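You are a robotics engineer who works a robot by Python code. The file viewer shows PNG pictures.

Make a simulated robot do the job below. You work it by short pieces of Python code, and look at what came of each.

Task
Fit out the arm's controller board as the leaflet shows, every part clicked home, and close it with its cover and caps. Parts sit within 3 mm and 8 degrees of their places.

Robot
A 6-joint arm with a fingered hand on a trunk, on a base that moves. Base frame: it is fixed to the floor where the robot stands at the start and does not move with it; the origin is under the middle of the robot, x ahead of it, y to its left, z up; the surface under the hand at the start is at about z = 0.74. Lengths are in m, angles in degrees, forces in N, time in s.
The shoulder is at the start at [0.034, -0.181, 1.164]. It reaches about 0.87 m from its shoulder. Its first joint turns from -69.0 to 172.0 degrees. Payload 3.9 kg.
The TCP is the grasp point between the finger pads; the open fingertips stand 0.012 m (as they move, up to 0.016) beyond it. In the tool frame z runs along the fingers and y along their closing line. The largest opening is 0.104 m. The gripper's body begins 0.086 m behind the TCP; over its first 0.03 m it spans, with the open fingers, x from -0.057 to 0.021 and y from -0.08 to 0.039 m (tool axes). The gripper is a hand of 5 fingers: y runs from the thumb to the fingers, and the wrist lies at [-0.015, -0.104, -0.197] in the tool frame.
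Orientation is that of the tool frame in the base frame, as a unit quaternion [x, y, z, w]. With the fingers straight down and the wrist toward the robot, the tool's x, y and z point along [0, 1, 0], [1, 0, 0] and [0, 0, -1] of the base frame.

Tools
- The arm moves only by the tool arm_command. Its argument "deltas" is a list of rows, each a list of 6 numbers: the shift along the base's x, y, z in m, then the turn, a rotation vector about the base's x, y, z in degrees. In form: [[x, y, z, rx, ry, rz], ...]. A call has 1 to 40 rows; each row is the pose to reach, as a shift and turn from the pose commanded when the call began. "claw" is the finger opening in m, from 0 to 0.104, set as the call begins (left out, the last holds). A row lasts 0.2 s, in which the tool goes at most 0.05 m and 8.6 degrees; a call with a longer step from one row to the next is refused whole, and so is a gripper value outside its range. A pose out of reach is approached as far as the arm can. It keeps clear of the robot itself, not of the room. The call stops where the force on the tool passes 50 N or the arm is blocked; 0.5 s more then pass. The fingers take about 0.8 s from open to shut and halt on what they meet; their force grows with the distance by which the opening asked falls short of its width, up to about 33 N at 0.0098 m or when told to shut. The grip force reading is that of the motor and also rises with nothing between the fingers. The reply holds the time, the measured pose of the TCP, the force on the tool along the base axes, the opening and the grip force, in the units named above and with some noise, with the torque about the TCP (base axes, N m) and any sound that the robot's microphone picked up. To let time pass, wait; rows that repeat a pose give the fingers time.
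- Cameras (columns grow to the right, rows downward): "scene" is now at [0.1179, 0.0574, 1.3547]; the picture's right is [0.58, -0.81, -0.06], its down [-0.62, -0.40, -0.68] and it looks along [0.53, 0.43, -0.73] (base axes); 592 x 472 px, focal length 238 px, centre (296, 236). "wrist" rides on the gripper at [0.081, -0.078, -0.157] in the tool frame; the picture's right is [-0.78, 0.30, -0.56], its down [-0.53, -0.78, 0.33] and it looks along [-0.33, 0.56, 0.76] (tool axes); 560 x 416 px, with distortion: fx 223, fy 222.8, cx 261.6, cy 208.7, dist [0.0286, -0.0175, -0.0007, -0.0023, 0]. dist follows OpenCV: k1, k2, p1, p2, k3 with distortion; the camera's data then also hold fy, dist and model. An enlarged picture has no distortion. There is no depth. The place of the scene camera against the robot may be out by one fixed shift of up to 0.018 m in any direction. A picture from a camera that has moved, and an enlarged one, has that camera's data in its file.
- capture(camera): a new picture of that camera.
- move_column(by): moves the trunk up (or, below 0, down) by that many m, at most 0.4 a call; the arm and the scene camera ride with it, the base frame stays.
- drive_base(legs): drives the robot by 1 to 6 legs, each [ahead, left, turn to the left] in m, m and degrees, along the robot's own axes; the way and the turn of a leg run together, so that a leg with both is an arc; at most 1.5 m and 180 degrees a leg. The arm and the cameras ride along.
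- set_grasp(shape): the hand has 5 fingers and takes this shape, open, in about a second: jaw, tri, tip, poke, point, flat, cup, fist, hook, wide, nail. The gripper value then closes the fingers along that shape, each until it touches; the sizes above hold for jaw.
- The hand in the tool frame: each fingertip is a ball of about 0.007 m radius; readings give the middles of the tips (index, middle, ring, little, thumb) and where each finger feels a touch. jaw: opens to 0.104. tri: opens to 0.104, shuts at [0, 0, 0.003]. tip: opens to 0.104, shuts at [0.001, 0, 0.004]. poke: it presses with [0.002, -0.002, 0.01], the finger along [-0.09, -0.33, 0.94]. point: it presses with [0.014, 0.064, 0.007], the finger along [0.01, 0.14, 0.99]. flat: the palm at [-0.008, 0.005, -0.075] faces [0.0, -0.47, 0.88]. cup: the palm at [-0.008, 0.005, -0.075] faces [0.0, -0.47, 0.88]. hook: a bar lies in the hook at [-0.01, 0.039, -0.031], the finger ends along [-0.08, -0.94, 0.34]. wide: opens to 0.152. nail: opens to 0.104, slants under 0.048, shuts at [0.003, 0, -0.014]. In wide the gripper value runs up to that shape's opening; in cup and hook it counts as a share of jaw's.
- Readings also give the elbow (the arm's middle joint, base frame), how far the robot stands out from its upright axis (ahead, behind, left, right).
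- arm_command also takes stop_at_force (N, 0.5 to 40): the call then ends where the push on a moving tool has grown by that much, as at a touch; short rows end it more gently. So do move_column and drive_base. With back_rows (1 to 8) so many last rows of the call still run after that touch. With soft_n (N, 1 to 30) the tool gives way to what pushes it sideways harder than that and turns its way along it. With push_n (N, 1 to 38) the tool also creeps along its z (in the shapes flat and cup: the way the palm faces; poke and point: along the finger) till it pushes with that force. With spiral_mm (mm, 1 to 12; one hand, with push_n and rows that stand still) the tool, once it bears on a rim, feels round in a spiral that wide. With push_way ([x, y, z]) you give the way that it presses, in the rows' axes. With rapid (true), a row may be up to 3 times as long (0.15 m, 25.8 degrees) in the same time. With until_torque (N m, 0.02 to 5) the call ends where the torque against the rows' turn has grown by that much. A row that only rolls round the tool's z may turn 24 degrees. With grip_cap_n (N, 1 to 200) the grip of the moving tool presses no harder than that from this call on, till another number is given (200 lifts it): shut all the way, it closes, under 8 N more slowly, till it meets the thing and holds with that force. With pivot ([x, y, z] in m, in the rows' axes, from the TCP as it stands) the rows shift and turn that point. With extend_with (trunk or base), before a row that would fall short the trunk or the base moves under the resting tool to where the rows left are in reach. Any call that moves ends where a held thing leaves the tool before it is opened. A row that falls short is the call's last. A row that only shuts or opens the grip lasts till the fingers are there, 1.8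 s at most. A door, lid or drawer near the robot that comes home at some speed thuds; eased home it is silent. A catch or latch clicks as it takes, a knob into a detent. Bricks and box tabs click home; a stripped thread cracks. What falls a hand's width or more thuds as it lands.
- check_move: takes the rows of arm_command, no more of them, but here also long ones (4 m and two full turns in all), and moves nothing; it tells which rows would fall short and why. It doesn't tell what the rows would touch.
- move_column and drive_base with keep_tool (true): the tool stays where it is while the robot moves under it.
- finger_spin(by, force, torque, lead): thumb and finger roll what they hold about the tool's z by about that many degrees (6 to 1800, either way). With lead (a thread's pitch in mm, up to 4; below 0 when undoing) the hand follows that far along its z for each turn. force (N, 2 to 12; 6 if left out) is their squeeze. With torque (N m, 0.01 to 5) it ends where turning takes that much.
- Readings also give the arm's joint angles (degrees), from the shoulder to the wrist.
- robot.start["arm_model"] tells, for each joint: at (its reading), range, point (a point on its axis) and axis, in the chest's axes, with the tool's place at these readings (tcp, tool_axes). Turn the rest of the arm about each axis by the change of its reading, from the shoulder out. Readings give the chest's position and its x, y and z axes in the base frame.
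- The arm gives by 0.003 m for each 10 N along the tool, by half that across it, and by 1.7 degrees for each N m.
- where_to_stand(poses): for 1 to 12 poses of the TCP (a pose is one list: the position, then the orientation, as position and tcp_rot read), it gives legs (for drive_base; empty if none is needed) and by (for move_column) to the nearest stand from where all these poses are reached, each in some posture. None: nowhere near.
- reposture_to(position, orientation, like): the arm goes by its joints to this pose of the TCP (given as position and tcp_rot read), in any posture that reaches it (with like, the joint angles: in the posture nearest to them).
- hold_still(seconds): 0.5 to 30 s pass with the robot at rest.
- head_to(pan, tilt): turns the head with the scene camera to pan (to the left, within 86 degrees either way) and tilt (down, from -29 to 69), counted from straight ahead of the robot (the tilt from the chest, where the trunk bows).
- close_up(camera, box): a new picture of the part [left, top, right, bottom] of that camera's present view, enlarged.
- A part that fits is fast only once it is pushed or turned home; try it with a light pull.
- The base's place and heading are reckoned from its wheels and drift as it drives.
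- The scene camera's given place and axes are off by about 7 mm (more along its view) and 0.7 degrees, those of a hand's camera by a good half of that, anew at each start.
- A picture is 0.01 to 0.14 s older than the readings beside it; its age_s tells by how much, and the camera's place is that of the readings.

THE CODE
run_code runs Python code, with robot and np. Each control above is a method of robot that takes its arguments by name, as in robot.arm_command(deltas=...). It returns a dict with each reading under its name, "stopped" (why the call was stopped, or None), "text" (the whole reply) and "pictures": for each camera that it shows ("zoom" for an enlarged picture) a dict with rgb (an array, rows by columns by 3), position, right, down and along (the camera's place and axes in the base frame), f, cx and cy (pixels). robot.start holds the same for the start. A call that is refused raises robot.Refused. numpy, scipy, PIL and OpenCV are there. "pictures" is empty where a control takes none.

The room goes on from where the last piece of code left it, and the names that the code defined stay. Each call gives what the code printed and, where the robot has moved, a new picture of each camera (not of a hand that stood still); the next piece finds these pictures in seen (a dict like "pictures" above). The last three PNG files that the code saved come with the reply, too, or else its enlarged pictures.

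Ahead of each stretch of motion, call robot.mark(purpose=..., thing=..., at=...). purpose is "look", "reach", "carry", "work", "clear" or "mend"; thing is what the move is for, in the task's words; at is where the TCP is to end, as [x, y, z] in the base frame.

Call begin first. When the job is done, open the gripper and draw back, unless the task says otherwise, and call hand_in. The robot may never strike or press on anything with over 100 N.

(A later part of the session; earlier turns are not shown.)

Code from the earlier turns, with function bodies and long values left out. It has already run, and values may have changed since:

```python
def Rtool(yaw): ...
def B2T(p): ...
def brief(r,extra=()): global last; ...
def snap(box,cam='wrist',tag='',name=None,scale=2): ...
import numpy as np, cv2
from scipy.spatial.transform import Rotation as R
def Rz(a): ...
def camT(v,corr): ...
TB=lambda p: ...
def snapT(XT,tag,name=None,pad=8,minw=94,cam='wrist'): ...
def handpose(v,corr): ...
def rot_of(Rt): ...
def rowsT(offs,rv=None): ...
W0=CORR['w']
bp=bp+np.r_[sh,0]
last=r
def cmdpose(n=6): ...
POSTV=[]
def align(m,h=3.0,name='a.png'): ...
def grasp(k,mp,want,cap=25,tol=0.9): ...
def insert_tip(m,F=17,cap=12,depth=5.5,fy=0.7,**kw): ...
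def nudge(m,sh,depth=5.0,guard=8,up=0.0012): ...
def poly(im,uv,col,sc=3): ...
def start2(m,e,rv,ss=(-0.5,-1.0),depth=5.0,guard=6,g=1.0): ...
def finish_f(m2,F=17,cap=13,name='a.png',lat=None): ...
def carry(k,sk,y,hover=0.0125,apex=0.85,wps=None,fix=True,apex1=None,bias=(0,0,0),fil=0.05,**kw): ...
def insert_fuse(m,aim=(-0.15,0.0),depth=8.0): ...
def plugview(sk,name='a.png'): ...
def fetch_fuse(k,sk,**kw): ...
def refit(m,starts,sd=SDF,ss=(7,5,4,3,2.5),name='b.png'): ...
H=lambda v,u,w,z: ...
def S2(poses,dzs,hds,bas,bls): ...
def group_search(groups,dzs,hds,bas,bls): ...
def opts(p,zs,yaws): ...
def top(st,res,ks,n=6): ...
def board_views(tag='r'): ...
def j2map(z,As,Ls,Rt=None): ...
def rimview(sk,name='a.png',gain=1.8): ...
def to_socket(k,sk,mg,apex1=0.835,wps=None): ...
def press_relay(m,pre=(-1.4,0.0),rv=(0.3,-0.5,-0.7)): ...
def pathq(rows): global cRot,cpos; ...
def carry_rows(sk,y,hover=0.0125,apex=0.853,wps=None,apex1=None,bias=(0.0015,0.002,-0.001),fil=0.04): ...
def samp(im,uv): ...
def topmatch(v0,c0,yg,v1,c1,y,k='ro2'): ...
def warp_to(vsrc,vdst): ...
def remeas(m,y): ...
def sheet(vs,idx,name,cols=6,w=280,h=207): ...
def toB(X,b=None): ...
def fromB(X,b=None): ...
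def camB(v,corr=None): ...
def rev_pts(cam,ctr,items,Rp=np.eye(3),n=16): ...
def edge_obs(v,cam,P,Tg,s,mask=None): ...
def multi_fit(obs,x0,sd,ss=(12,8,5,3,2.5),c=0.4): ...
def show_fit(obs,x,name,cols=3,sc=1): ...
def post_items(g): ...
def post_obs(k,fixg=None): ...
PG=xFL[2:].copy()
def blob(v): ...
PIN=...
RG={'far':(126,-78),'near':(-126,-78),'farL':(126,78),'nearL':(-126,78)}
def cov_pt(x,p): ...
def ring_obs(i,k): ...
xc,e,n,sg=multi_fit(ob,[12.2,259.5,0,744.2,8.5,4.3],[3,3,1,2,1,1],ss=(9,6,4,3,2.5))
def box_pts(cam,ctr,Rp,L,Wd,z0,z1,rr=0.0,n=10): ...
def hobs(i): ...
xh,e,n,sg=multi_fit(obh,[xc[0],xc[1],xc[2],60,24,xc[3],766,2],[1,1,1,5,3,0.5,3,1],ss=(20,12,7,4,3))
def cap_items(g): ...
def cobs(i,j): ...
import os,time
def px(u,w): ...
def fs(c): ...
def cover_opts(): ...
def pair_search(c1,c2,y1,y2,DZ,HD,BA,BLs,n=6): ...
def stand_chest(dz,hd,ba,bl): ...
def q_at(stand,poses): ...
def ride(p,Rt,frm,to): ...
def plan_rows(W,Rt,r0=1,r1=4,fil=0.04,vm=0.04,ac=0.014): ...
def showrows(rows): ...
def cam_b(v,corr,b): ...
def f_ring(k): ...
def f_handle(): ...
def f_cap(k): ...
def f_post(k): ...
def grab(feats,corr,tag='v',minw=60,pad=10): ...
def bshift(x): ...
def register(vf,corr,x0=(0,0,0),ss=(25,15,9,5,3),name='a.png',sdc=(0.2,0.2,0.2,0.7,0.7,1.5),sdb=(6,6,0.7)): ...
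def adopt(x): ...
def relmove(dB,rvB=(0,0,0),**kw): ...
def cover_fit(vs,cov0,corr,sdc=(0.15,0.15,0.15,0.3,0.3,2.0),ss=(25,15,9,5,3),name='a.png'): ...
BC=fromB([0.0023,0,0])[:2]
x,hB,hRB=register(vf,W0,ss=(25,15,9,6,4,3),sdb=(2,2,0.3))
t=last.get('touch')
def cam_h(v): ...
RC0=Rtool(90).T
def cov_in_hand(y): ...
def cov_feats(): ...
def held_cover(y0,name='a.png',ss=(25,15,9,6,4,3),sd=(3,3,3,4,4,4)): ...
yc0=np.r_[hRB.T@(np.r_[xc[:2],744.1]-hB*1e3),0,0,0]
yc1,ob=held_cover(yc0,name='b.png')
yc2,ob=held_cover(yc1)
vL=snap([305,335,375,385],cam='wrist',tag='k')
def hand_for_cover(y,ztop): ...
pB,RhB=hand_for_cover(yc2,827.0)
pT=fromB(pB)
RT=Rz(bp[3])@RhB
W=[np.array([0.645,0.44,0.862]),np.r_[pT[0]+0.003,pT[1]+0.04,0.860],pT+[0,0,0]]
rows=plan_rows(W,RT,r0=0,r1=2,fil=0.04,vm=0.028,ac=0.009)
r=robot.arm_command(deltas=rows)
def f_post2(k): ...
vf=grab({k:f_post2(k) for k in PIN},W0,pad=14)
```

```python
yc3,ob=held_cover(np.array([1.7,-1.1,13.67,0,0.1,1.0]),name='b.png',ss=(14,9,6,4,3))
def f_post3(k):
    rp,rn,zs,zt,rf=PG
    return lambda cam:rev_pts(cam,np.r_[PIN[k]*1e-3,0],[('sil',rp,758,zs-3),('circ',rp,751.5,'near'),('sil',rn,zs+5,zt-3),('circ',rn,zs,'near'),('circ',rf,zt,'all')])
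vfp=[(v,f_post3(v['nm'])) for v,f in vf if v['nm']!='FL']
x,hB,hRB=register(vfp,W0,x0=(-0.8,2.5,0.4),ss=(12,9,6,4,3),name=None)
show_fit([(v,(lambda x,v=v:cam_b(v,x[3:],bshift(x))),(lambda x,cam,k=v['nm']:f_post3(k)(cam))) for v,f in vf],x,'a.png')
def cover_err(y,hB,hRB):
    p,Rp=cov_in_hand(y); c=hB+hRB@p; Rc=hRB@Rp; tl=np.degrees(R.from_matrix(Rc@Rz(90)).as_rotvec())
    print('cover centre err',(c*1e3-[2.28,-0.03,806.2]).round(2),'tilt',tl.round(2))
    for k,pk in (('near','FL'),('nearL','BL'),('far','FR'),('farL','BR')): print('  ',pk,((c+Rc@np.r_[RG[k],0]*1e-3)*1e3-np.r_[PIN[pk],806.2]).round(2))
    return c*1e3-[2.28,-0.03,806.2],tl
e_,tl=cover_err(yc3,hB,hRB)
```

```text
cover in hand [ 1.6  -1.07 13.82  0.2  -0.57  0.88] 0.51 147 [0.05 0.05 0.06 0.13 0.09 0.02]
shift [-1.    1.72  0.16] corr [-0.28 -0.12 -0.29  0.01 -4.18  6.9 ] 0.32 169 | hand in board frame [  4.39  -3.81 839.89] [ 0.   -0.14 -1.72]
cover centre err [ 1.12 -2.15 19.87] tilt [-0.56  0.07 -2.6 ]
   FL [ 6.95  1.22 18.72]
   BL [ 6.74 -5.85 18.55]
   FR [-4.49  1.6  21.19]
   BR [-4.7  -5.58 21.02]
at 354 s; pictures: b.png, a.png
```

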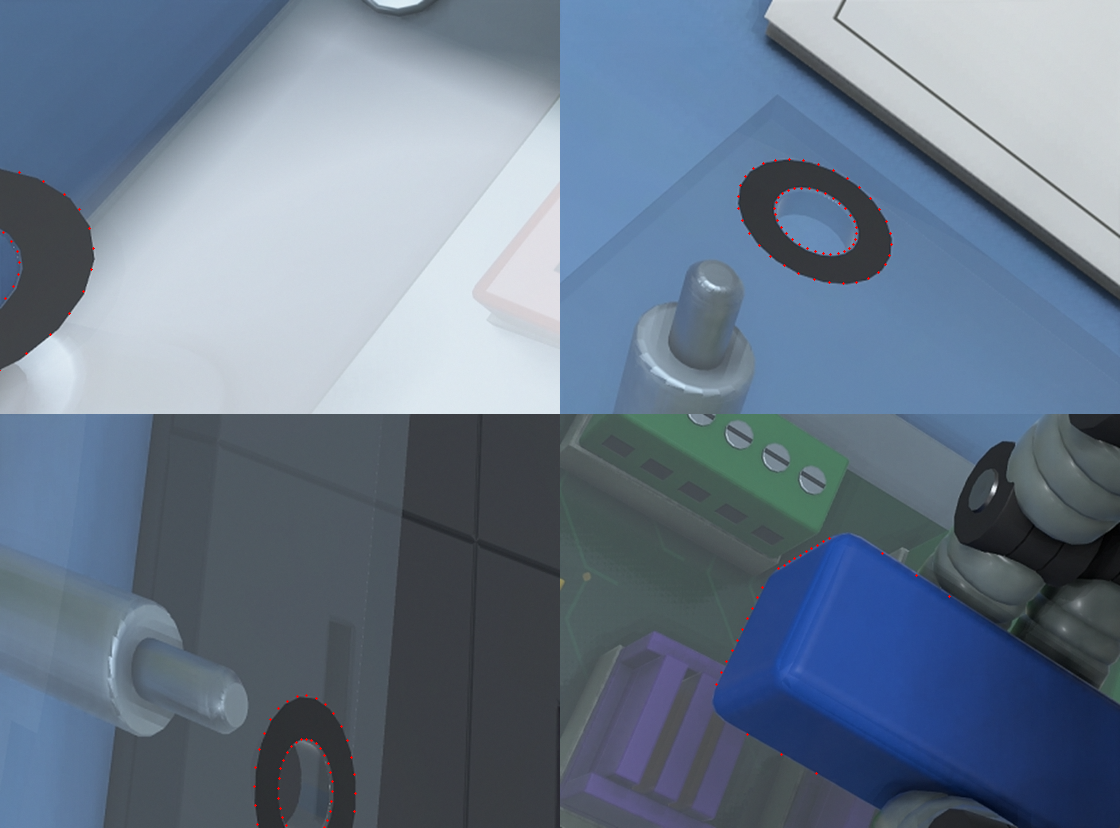

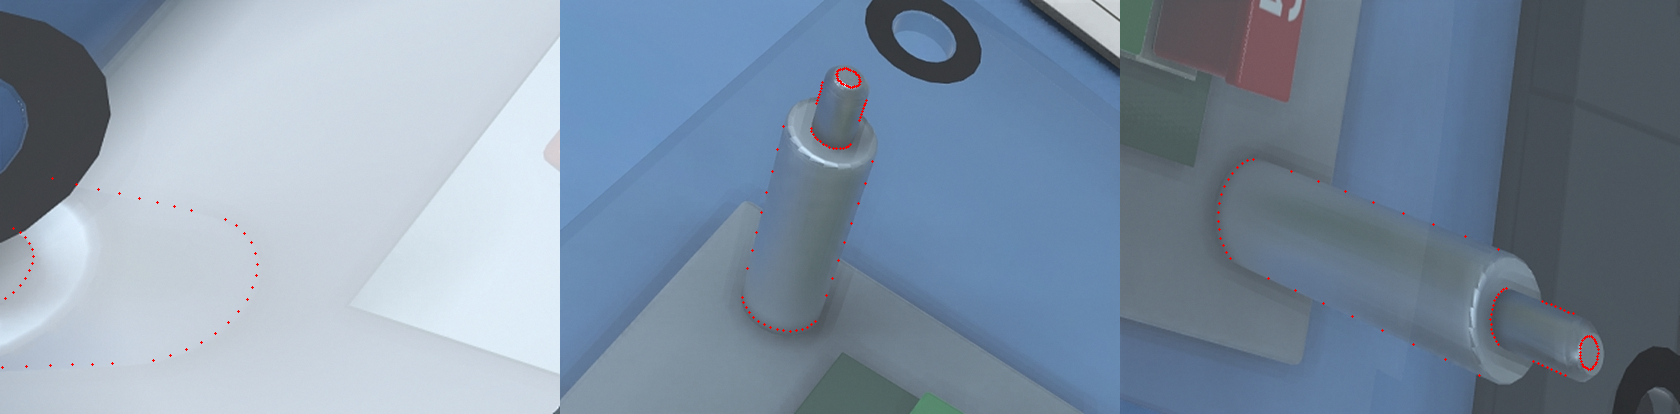

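```python
adopt(x)
z=snap([70,150,330,390],cam='wrist',name='c.png',tag='chk')
def cover_step(y,hB,hRB,dz_final,n=4,bias=(0,0),**kw):
    pB,RhB=hand_for_cover(y,806.2+dz_final); d=Rz(bp[3])@(pB-hB+np.r_[bias,0]*1e-3); rv=Rz(bp[3])@np.degrees(R.from_matrix(RhB@hRB.T).as_rotvec()); print('move',(d*1e3).round(2),rv.round(2))
    us=[0.5-0.5*np.cos(np.pi*(i+1)/n) for i in range(n)]
    r=robot.arm_command(deltas=[[float(t) for t in np.r_[TB(d*u),TB(rv*u)]] for u in us],**kw); brief(r,extra=('wrist_torque',)); return r
def cover_look(y0):
    y,ob=held_cover(y0,name='b.png',ss=(25,15,9,6,4,3))
    vf=grab({k:f_post3(k) for k in ('BL','FR')},W0,pad=14)
    x,hB,hRB=register(vf,W0,ss=(12,9,6,4,3),sdb=(2,2,0.3)); e,tl=cover_err(y,hB,hRB); return y,hB,hRB,e,tl
r=cover_step(yc3,hB,hRB,16.0)
yc4,hB,hRB,e_,tl=cover_look(yc3)
```

```text
move [-1.07  2.06 -3.89] [ 0.56 -0.07  2.6 ]
t 354.9 T [0.6091 0.2146 0.8363] rot [ 0.4 -0.1  0.8] F [0.6, 0.4, -3.0] gap 0.0137 gf 20.0 q [1.8, 42.6, 0.0, 123.0, 14.4, -89.8, 54.9] stop None
    wrist_torque : [0.04, -0.02, -0.02]
    touch : [[0.0097, 0.0092, 0.0042], [-0.0074, 0.0105, 0.0036], None, None, [-0.0013, -0.0124, 0.003]]
    joints allow a turn about the tool's z of : [50.0, -20.0]
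cover in hand [ 1.04 -1.93 14.62 -0.33 -0.5   1.53] 0.6 57 [0.09 0.09 0.14 0.21 0.15 0.04]
shift [-0.75  0.38  0.06] corr [-0.27 -0.06 -0.25  0.2  -4.29  6.47] 0.42 146 | hand in board frame [  3.41  -2.02 835.15] [ 0.31 -0.01  0.81]
cover centre err [-0.81 -0.9  14.34] tilt [-0.19 -0.34 -0.72]
   FL [ 0.8   0.04 13.47]
   BL [ 0.74 -1.91 14.39]
   FR [-2.35  0.16 14.28]
   BR [-2.42 -1.89 15.21]
at 355 s; pictures: scene, wrist, c.png, b.png, a.png
```

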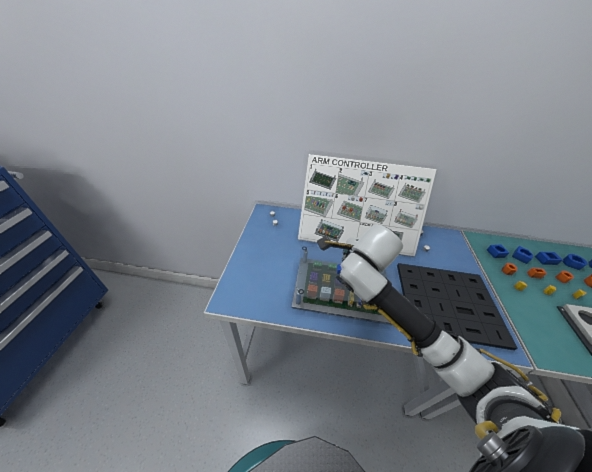

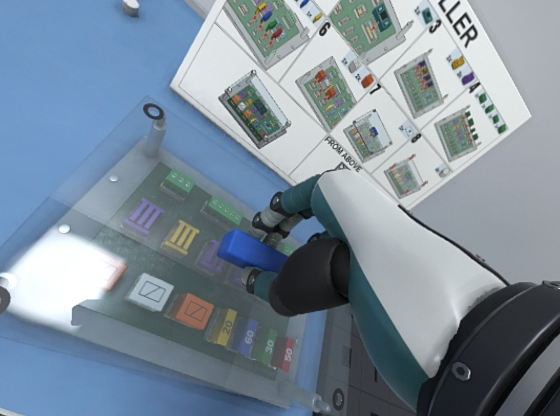

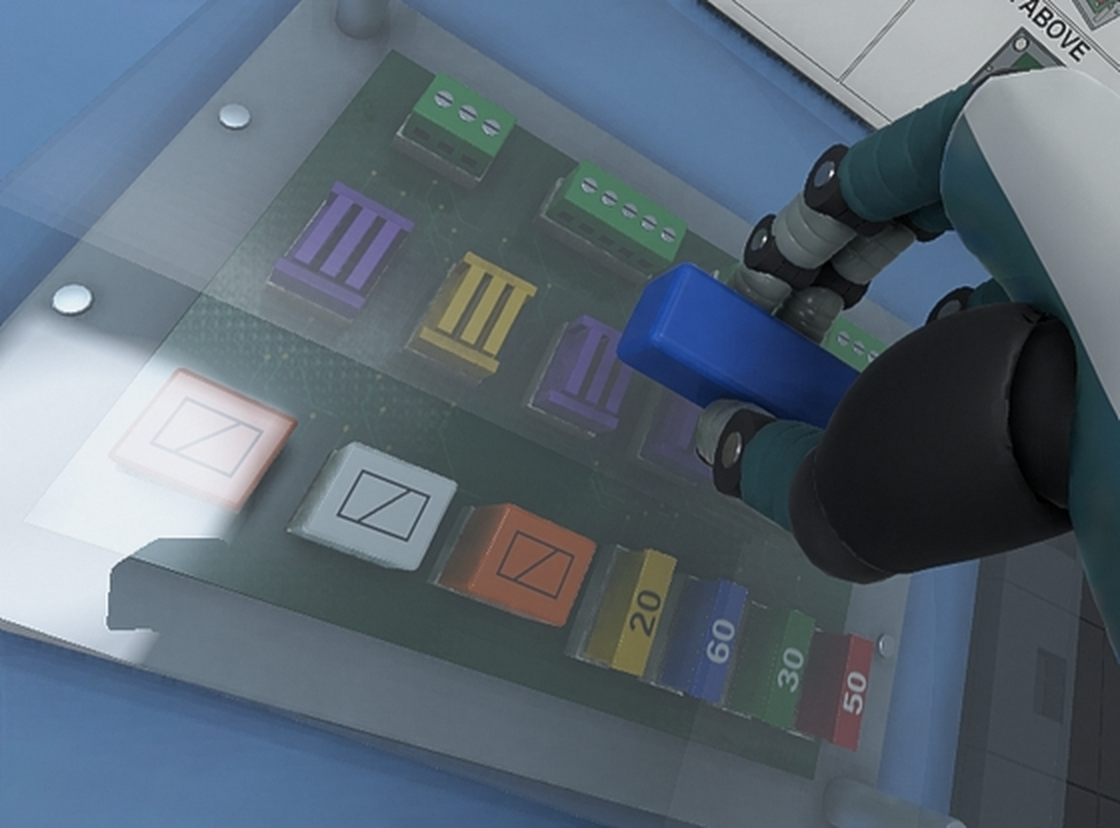

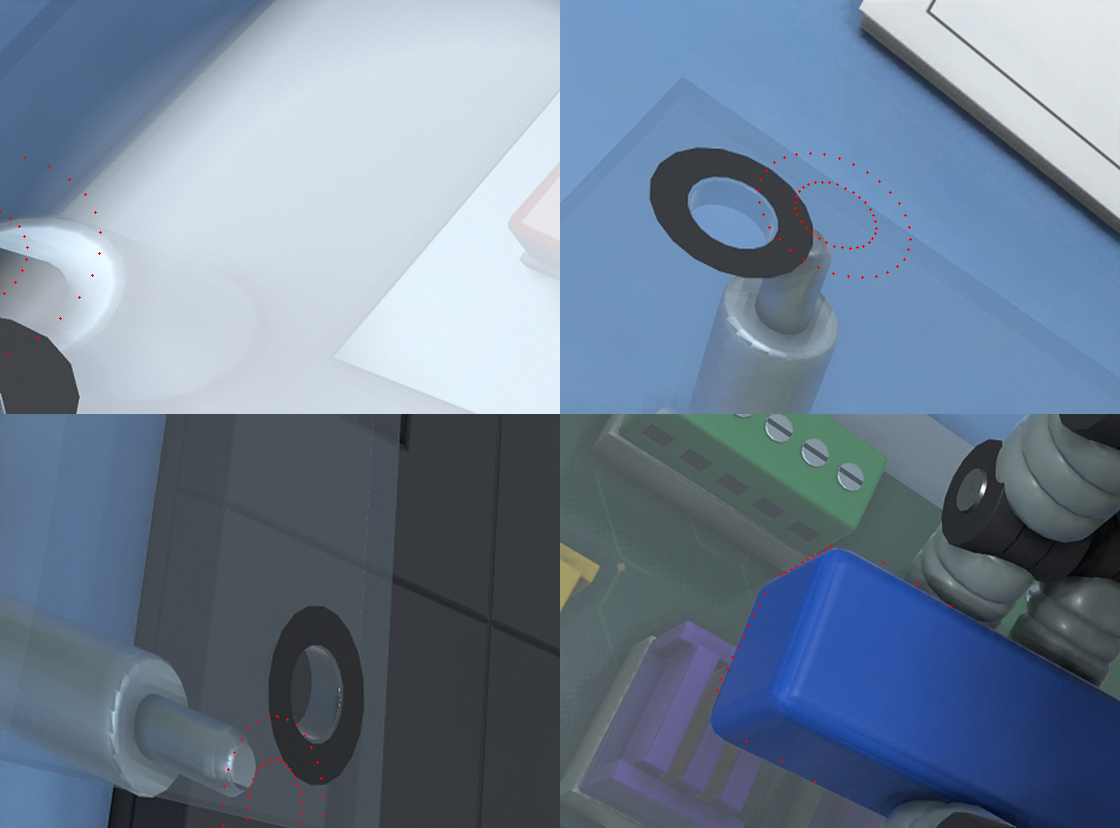

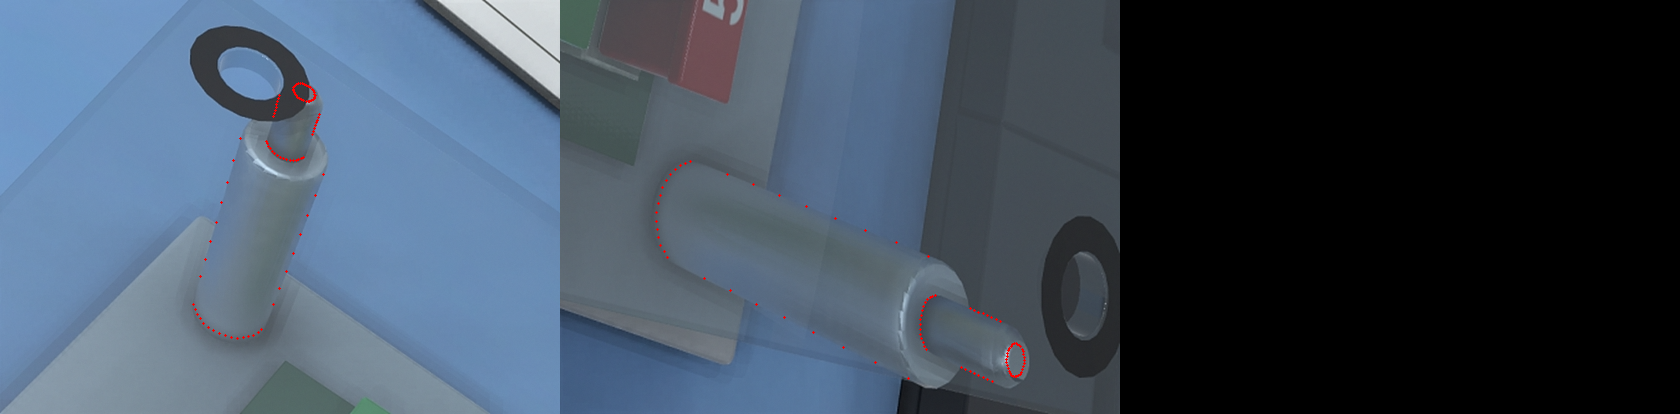

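```python
def quick_yaw():
    v=snap([125,85,195,137],cam='wrist',tag='q'); b=blob(v); c,Rc=cam_h(v)
    d=Rc@np.array([(b[1][0]-v['cx'])/v['f'],(b[1][1]-v['cy'])/v['f'],1]); X=(c+d*(0.0138-c[2])/d[2])*1e3
    p=X[:2]-[1.6,-1.07]; n=(RC0@np.r_[RG['nearL'],0])[:2]
    return np.degrees(np.arctan2(p[1],p[0])-np.arctan2(n[1],n[0])),np.linalg.norm(p)-np.linalg.norm(n)
print(np.round(quick_yaw(),2))
for i in range(3):
    r=robot.hold_still(seconds=0.5); last=r; print(r['t'],r['finger_gap'],r['gripper_force'],r['force'],r['wrist_torque'],np.round(quick_yaw(),2))
yc4,hB,hRB,e_,tl=cover_look(np.array([1.6,-1.07,13.8,0.2,-0.5,quick_yaw()[0]]))
```

```text
[-3.25 -0.26]
355.4 0.0138 19.6 [0.1, 0.2, -3.5] [-0.02, -0.01, 0.01] [-2.95 -0.12]
355.9 0.0138 19.6 [0.1, 0.6, -2.5] [0.01, -0.01, 0.02] [-2.95 -0.11]
356.4 0.0136 19.8 [0.1, 0.8, -2.4] [0.03, -0.02, -0.01] [-1.75  0.31]
cover in hand [ 2.   -1.13 14.25 -0.9  -0.32 -1.58] 0.42 164 [0.05 0.05 0.06 0.13 0.08 0.02]
shift [-1.01  0.43  0.08] corr [-0.25 -0.07 -0.23  0.28 -4.35  6.16] 0.36 144 | hand in board frame [  3.64  -1.97 835.42] [ 0.34 -0.02  0.77]
cover centre err [ 0.22  0.12 14.99] tilt [ 0.03 -0.92  2.34]
   FL [-4.83 -3.2  13.75]
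   BL [-5.03  3.17 16.26]
   FR [ 5.47 -2.88 13.72]
   BR [ 5.27  3.38 16.22]
at 356 s; pictures: scene, wrist, b.png, a.png
```

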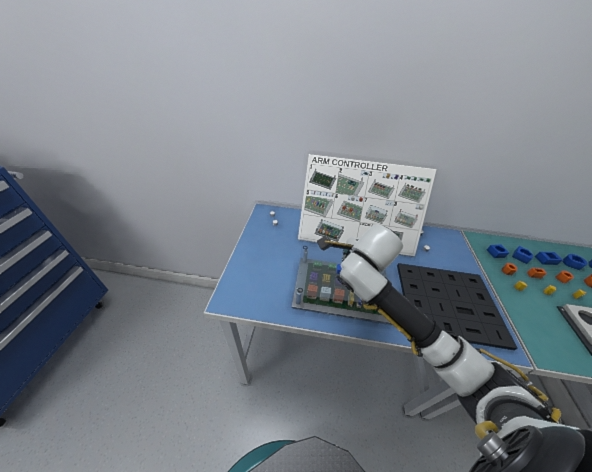

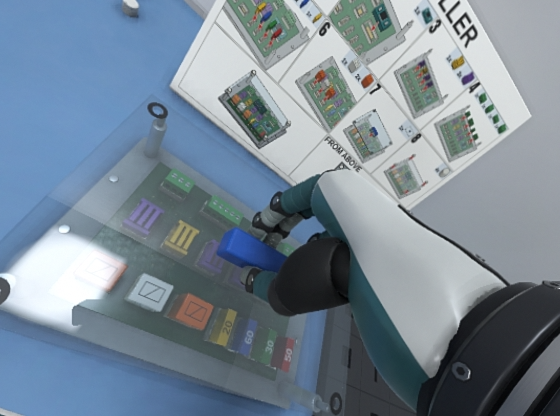

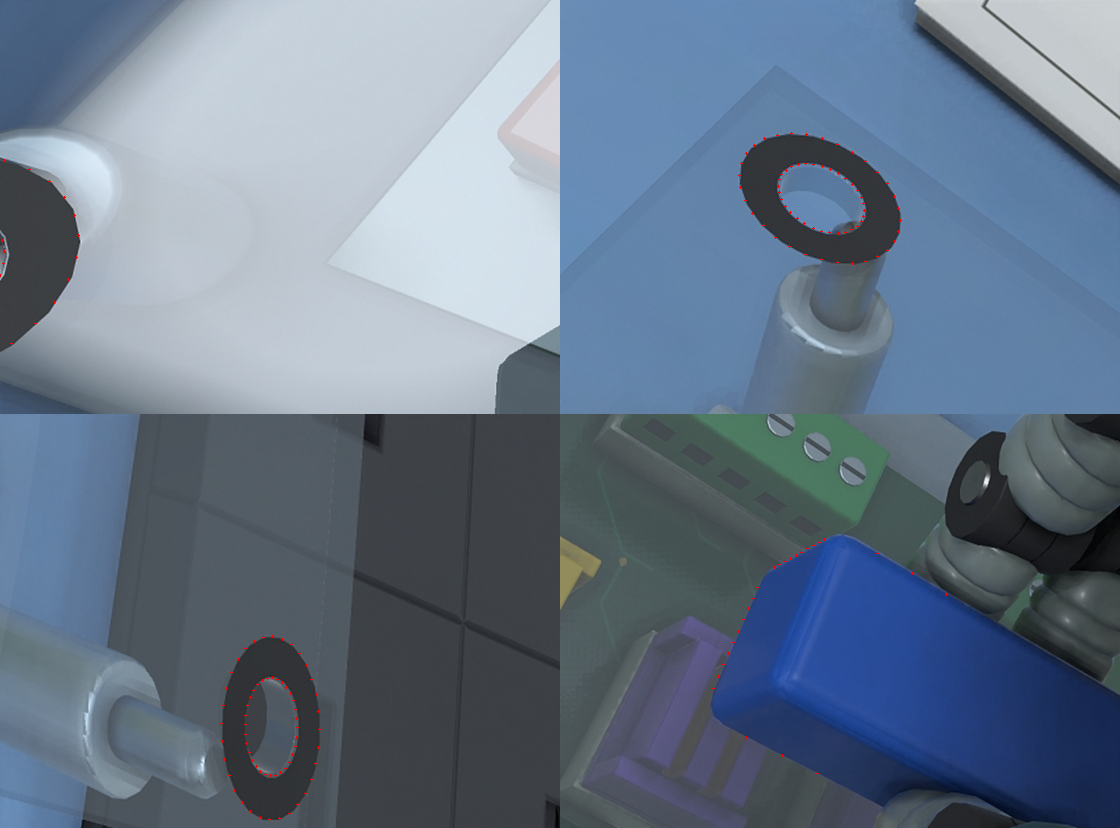

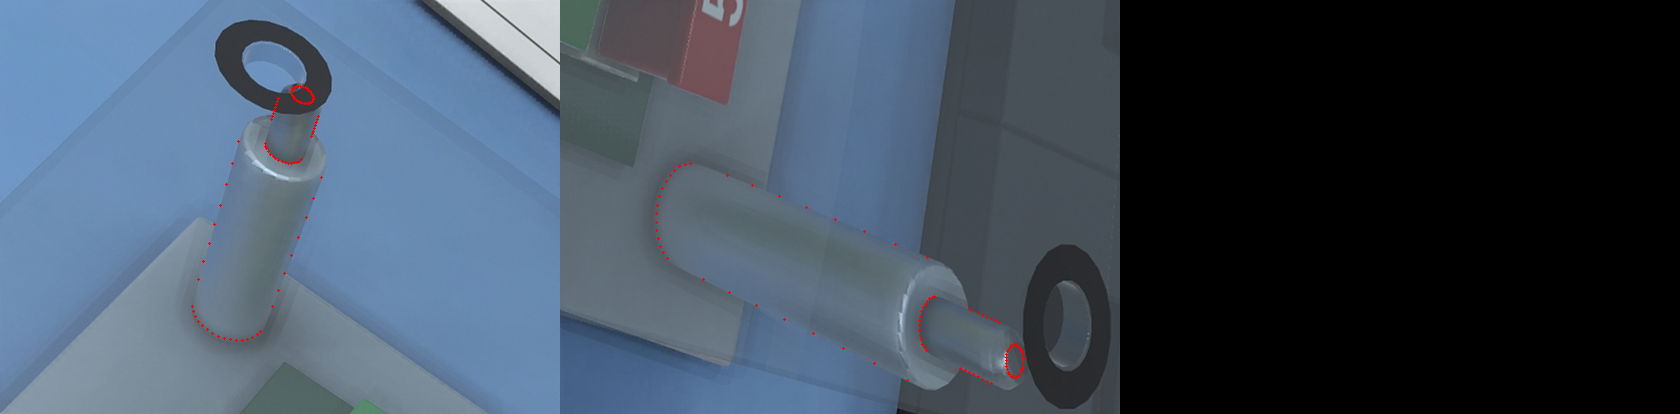

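```python
r=cover_step(yc4,hB,hRB,15.3,n=6,grip_cap_n=14); print(r['fingertips'])
qy=quick_yaw(); print(np.round(qy,2))
yc5,hB,hRB,e_,tl=cover_look(np.r_[yc4[:5],qy[0]])
```

```text
move [-0.07 -0.17  0.3 ] [-0.03  0.92 -2.34]
t 357.6 T [0.6083 0.2146 0.8362] rot [ 0.4  0.8 -1.1] F [-0.8, -0.6, -1.8] gap 0.0144 gf 14.0 q [2.9, 41.6, 0.0, 122.5, 14.0, -92.0, 55.4] stop None
    wrist_torque : [-0.02, 0.01, 0.03]
    touch : [[0.009, 0.0112, 0.0053], [-0.0092, 0.0101, 0.003], None, None, [0.001, -0.0117, 0.003]]
    joints allow a turn about the tool's z of : [40.0, -20.0]
[[0.0088, 0.0146, 0.0034], [-0.0097, 0.0153, 0.0035], [-0.0248, -0.0041, -0.0659], [-0.0366, -0.0063, -0.0716], [0.0003, -0.0163, 0.0036]]
[ 0.22 -1.13]
cover in hand [ 1.78 -1.06 14.27 -0.78 -1.07  0.82] 0.49 153 [0.05 0.05 0.06 0.12 0.08 0.02]
shift [-0.33 -0.05  0.06] corr [-0.25 -0.08 -0.23 -0.03 -4.18  7.36] 0.31 152 | hand in board frame [  3.3   -2.45 836.12] [ 0.45  0.72 -1.33]
cover centre err [-0.18 -0.5  15.67] tilt [-0.63 -0.04 -2.15]
   FL [ 4.63  2.3  14.23]
   BL [ 4.47 -3.55 14.37]
   FR [-4.82  2.59 16.98]
   BR [-4.98 -3.36 17.12]
at 358 s; pictures: scene, wrist, b.png, a.png
```

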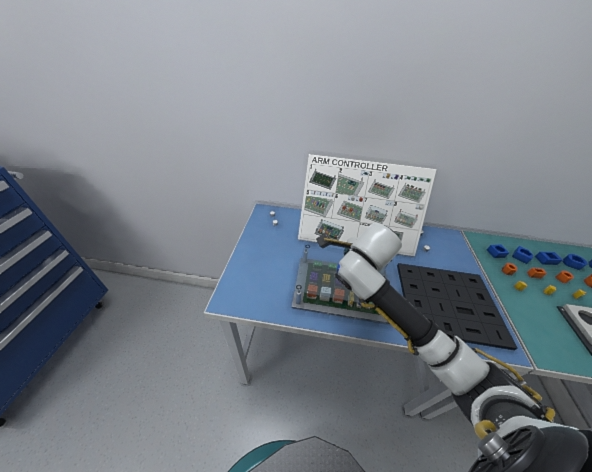

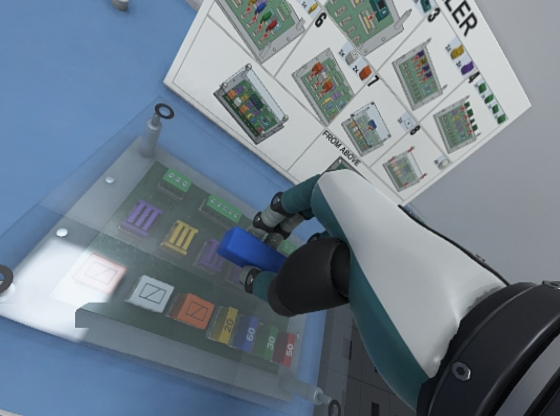

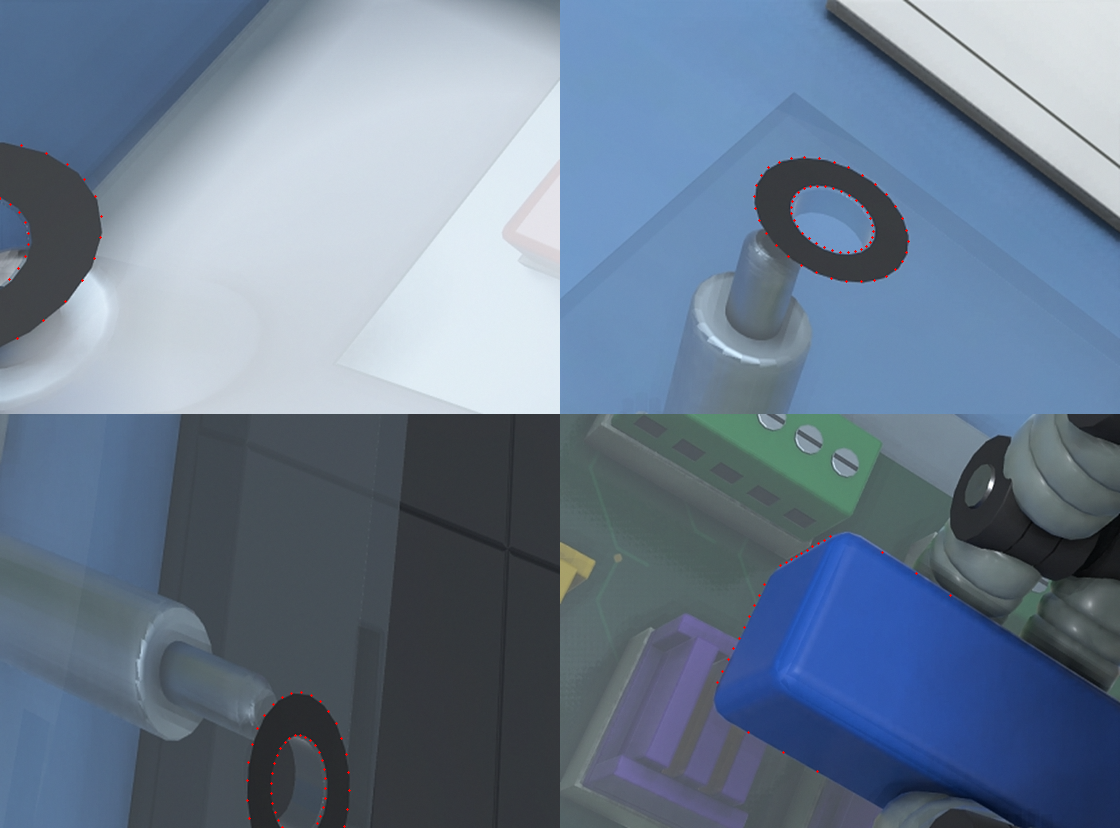

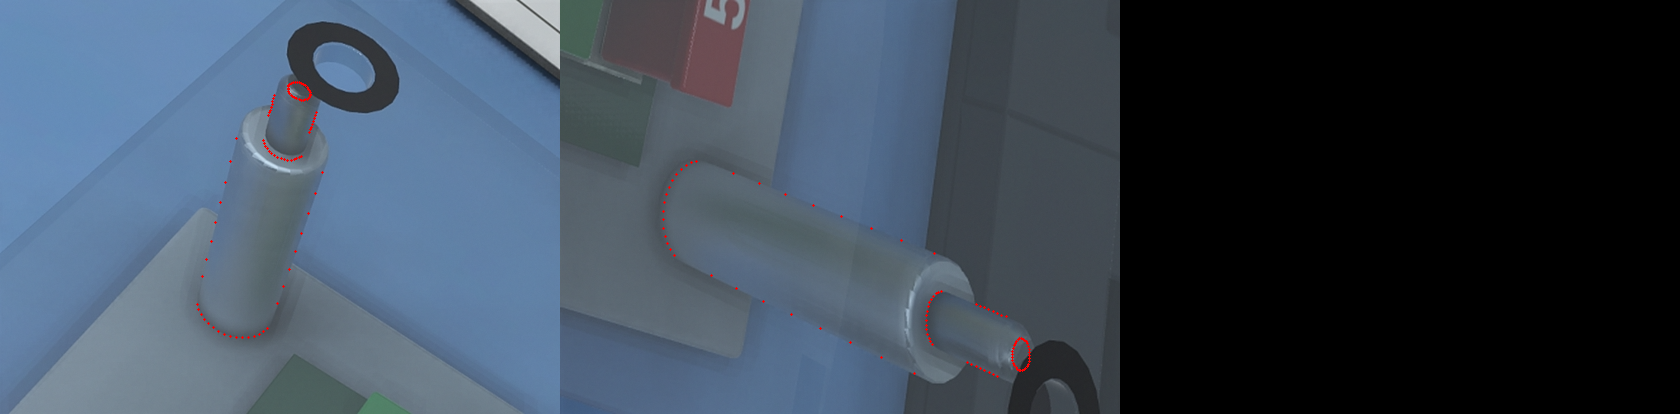

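```python
for i in range(8):
    v=snap([125,85,195,137],cam='wrist',tag='q'); b=blob(v); print(v['age_s'],np.round(b[1],1))
    time.sleep(0.13)
rr=robot.capture(camera='wrist'); print(rr.get('t'),rr['pictures']['wrist']['age_s'])
for i in range(4):
    v=snap([285,270,335,310],cam='scene',tag='q',name='a.png'); print(v['age_s'])
```

```text
0.036 [312.3 210.1]
0.036 [312.6 209.9]
0.036 [313.1 209.6]
0.036 [312.8 209.8]
0.036 [312.8 209.7]
0.036 [313.5 209.3]
0.036 [312.7 209.8]
0.036 [312.  210.3]
None 0.036
0.017
0.017
0.017
0.017
at 358 s; pictures: a.png
```

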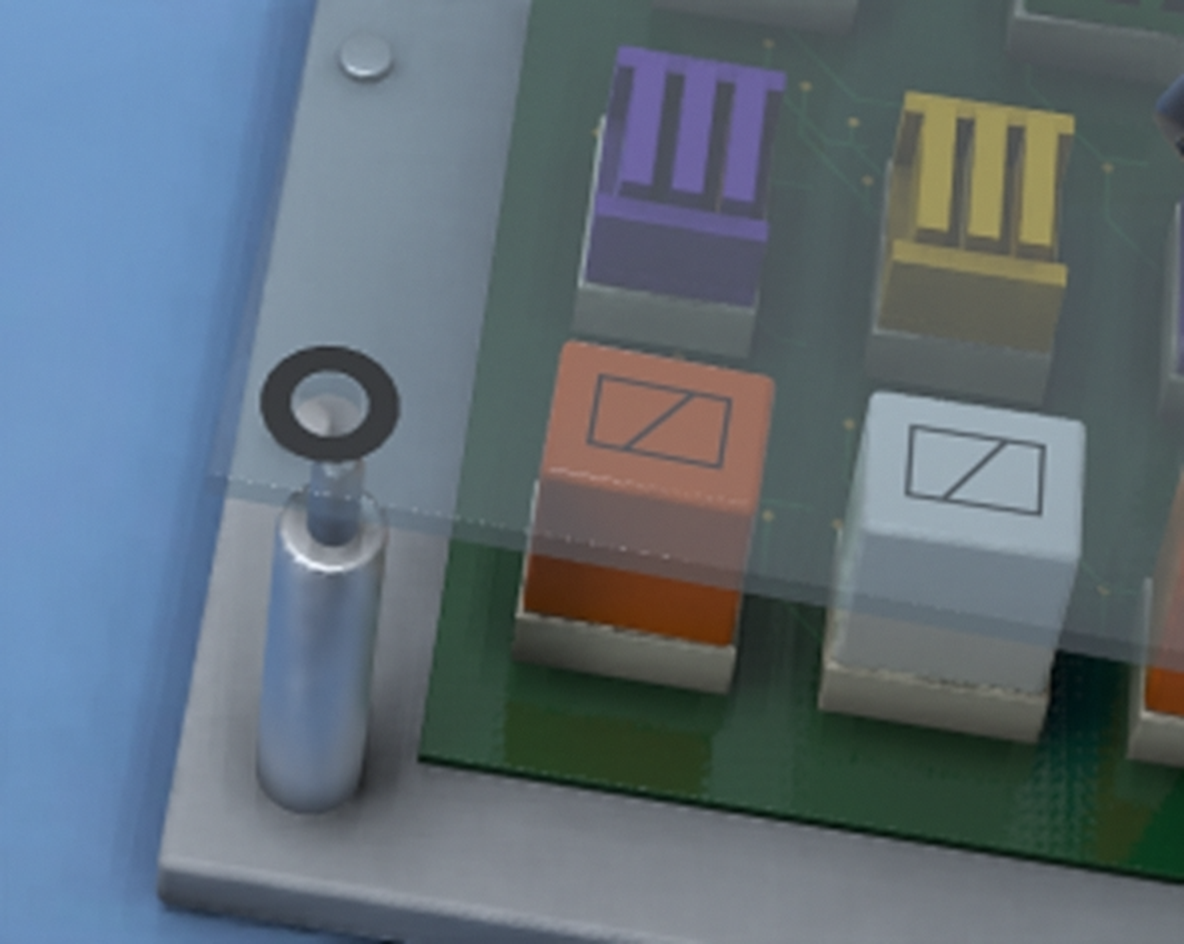

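```python
robot.mark(purpose='work',thing='the cover onto the four pins',at=[float(x) for x in TB([BC[0],BC[1],0.820])])
ym=yc5.copy(); ym[5]=-0.7
r=cover_step(ym,hB,hRB,11.3,n=6,stop_at_force=5); print(B2T(r['force']).round(1),r['fingertips'])
qy=quick_yaw(); print(np.round(qy,2))
yc6,hB,hRB,e_,tl=cover_look(np.r_[yc5[:5],qy[0]])
```

```text
move [ 0.21  0.36 -4.4 ] [0.62 0.05 0.63]
t 359.0 T [0.6108 0.2137 0.8331] rot [ 0.8  0.9 -0.7] F [0.0, 0.3, -3.1] gap 0.0144 gf 14.2 q [2.4, 42.1, 0.0, 122.1, 14.7, -90.5, 55.6] stop None
    wrist_torque : [-0.03, 0.0, 0.04]
    touch : [[0.0091, 0.0092, 0.0037], [-0.0092, 0.0106, 0.0034], None, None, [-0.0001, -0.0116, 0.0025]]
    joints allow a turn about the tool's z of : [40.0, -20.0]
[ 0.1  0.3 -3.1] [[0.0088, 0.0146, 0.0034], [-0.0097, 0.0153, 0.0035], [-0.0248, -0.0041, -0.0659], [-0.0366, -0.0063, -0.0716], [0.0, -0.0173, 0.0025]]
[-1.25 -1.84]
cover in hand [ 1.33 -1.11 14.24 -0.61 -1.2  -0.66] 0.38 161 [0.05 0.04 0.06 0.11 0.07 0.02]
shift [-0.36 -0.13 -0.01] corr [-0.32 -0.19 -0.28  0.18 -4.32  5.98] 0.36 158 | hand in board frame [  4.33  -2.59 831.76] [ 0.76  0.92 -0.7 ]
cover centre err [ 0.73 -1.03 11.37] tilt [-0.43  0.31 -0.03]
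   FL [ 0.83 -1.02 10.84]
   BL [ 0.77 -1.11  9.99]
   FR [ 0.7  -0.92 12.75]
   BR [ 0.65 -1.1  11.9 ]
at 359 s; pictures: scene, wrist, b.png, a.png
```

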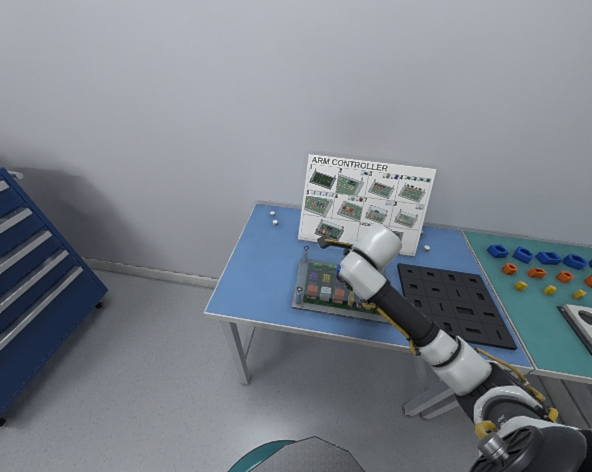

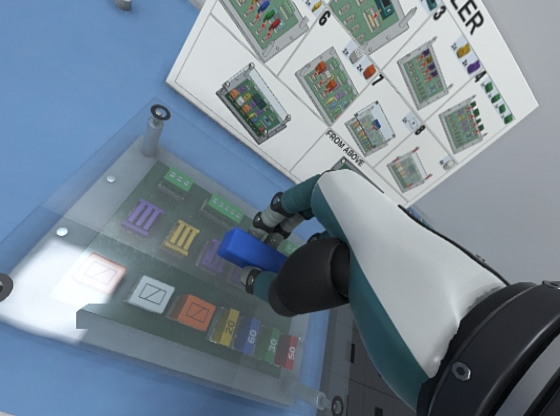

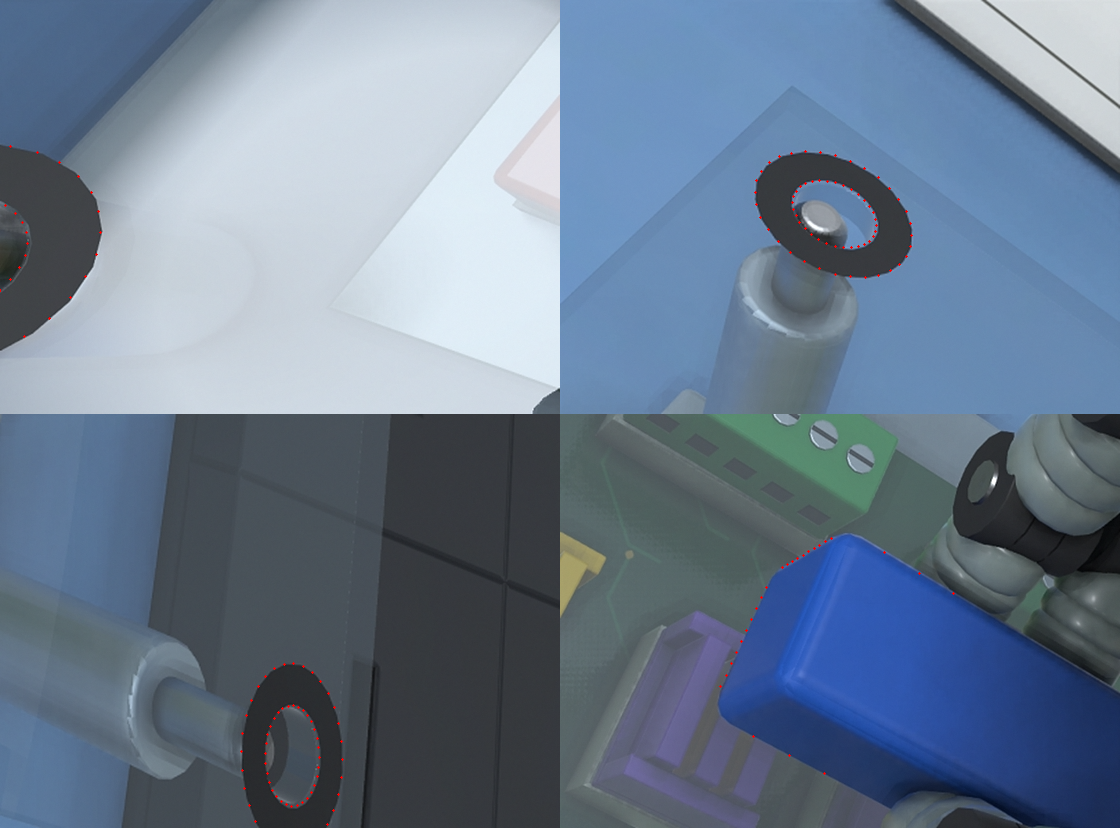

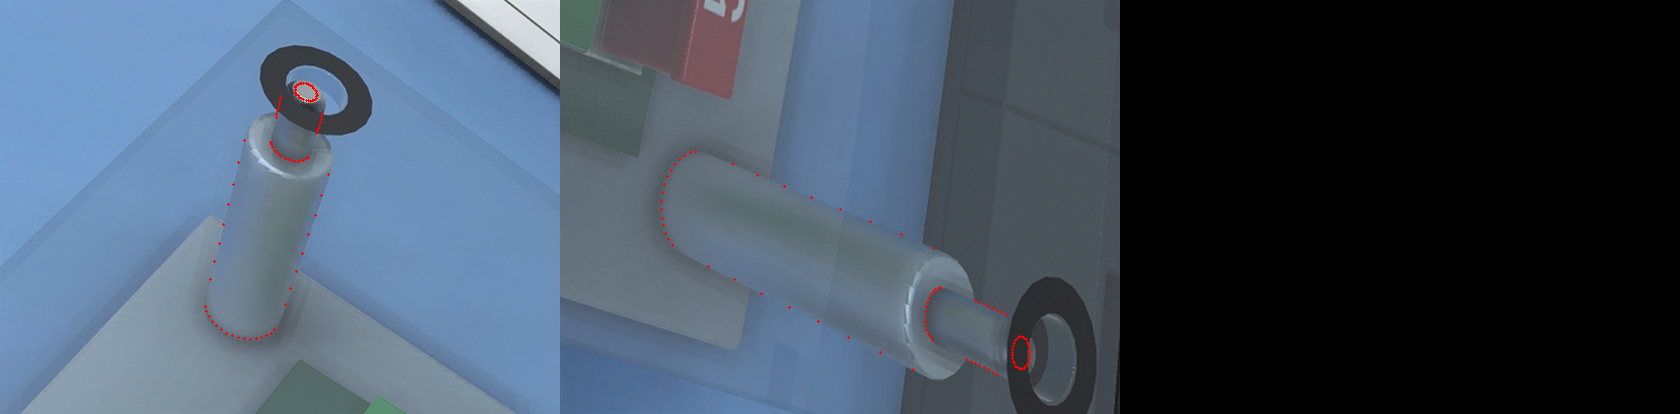

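```python
sh=np.array([-1.1,1.3]); o=[[sh[0]*a,sh[1]*a,z] for a,z in ((0.6,-1.0),(1,-3),(1,-6),(1,-9),(1,-11.5),(1,-13.2))]
r=robot.arm_command(deltas=rowsT(np.array(o)*1e-3,rv=[0.3,-0.25,0]),stop_at_force=8); brief(r,extra=('wrist_torque',)); print(B2T(r['force']).round(1))
yc7,hB,hRB,e_,tl=cover_look(yc6)
v=snap([285,245,345,310],cam='scene',tag='q',name='c.png')
```

```text
t 360.4 T [0.6091 0.2173 0.8208] rot [ 1.4  0.3 -0.6] F [-0.1, -1.9, 1.0] gap 0.0145 gf 14.1 q [1.5, 40.1, 0.0, 121.1, 12.6, -88.5, 55.0] stop None
    wrist_torque : [-0.02, 0.02, -0.03]
    touch : [[0.0089, 0.0098, 0.003], [-0.0091, 0.0109, 0.0037], None, None, [0.0, -0.012, 0.0029]]
    joints allow a turn about the tool's z of : [50.0, -30.0]
[-0.7 -1.8  1. ]
cover in hand [ 1.2  -1.17 13.98 -0.41 -1.27 -0.7 ] 0.48 149 [0.05 0.05 0.06 0.11 0.08 0.02]
shift [-0.3   0.5  -0.14] corr [-0.28 -0.14 -0.33  0.04 -4.15  7.37] 0.43 144 | hand in board frame [  3.03  -0.67 819.88] [ 1.32  0.47 -0.64]
cover centre err [-0.52  0.9  -0.26] tilt [0.05 0.06 0.06]
   FL [-0.63  0.78 -0.06]
   BL [-0.68  0.95 -0.23]
   FR [-0.35  0.88 -0.28]
   BR [-0.4   0.95 -0.45]
at 360 s; pictures: scene, wrist, b.png, a.png, c.png
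```

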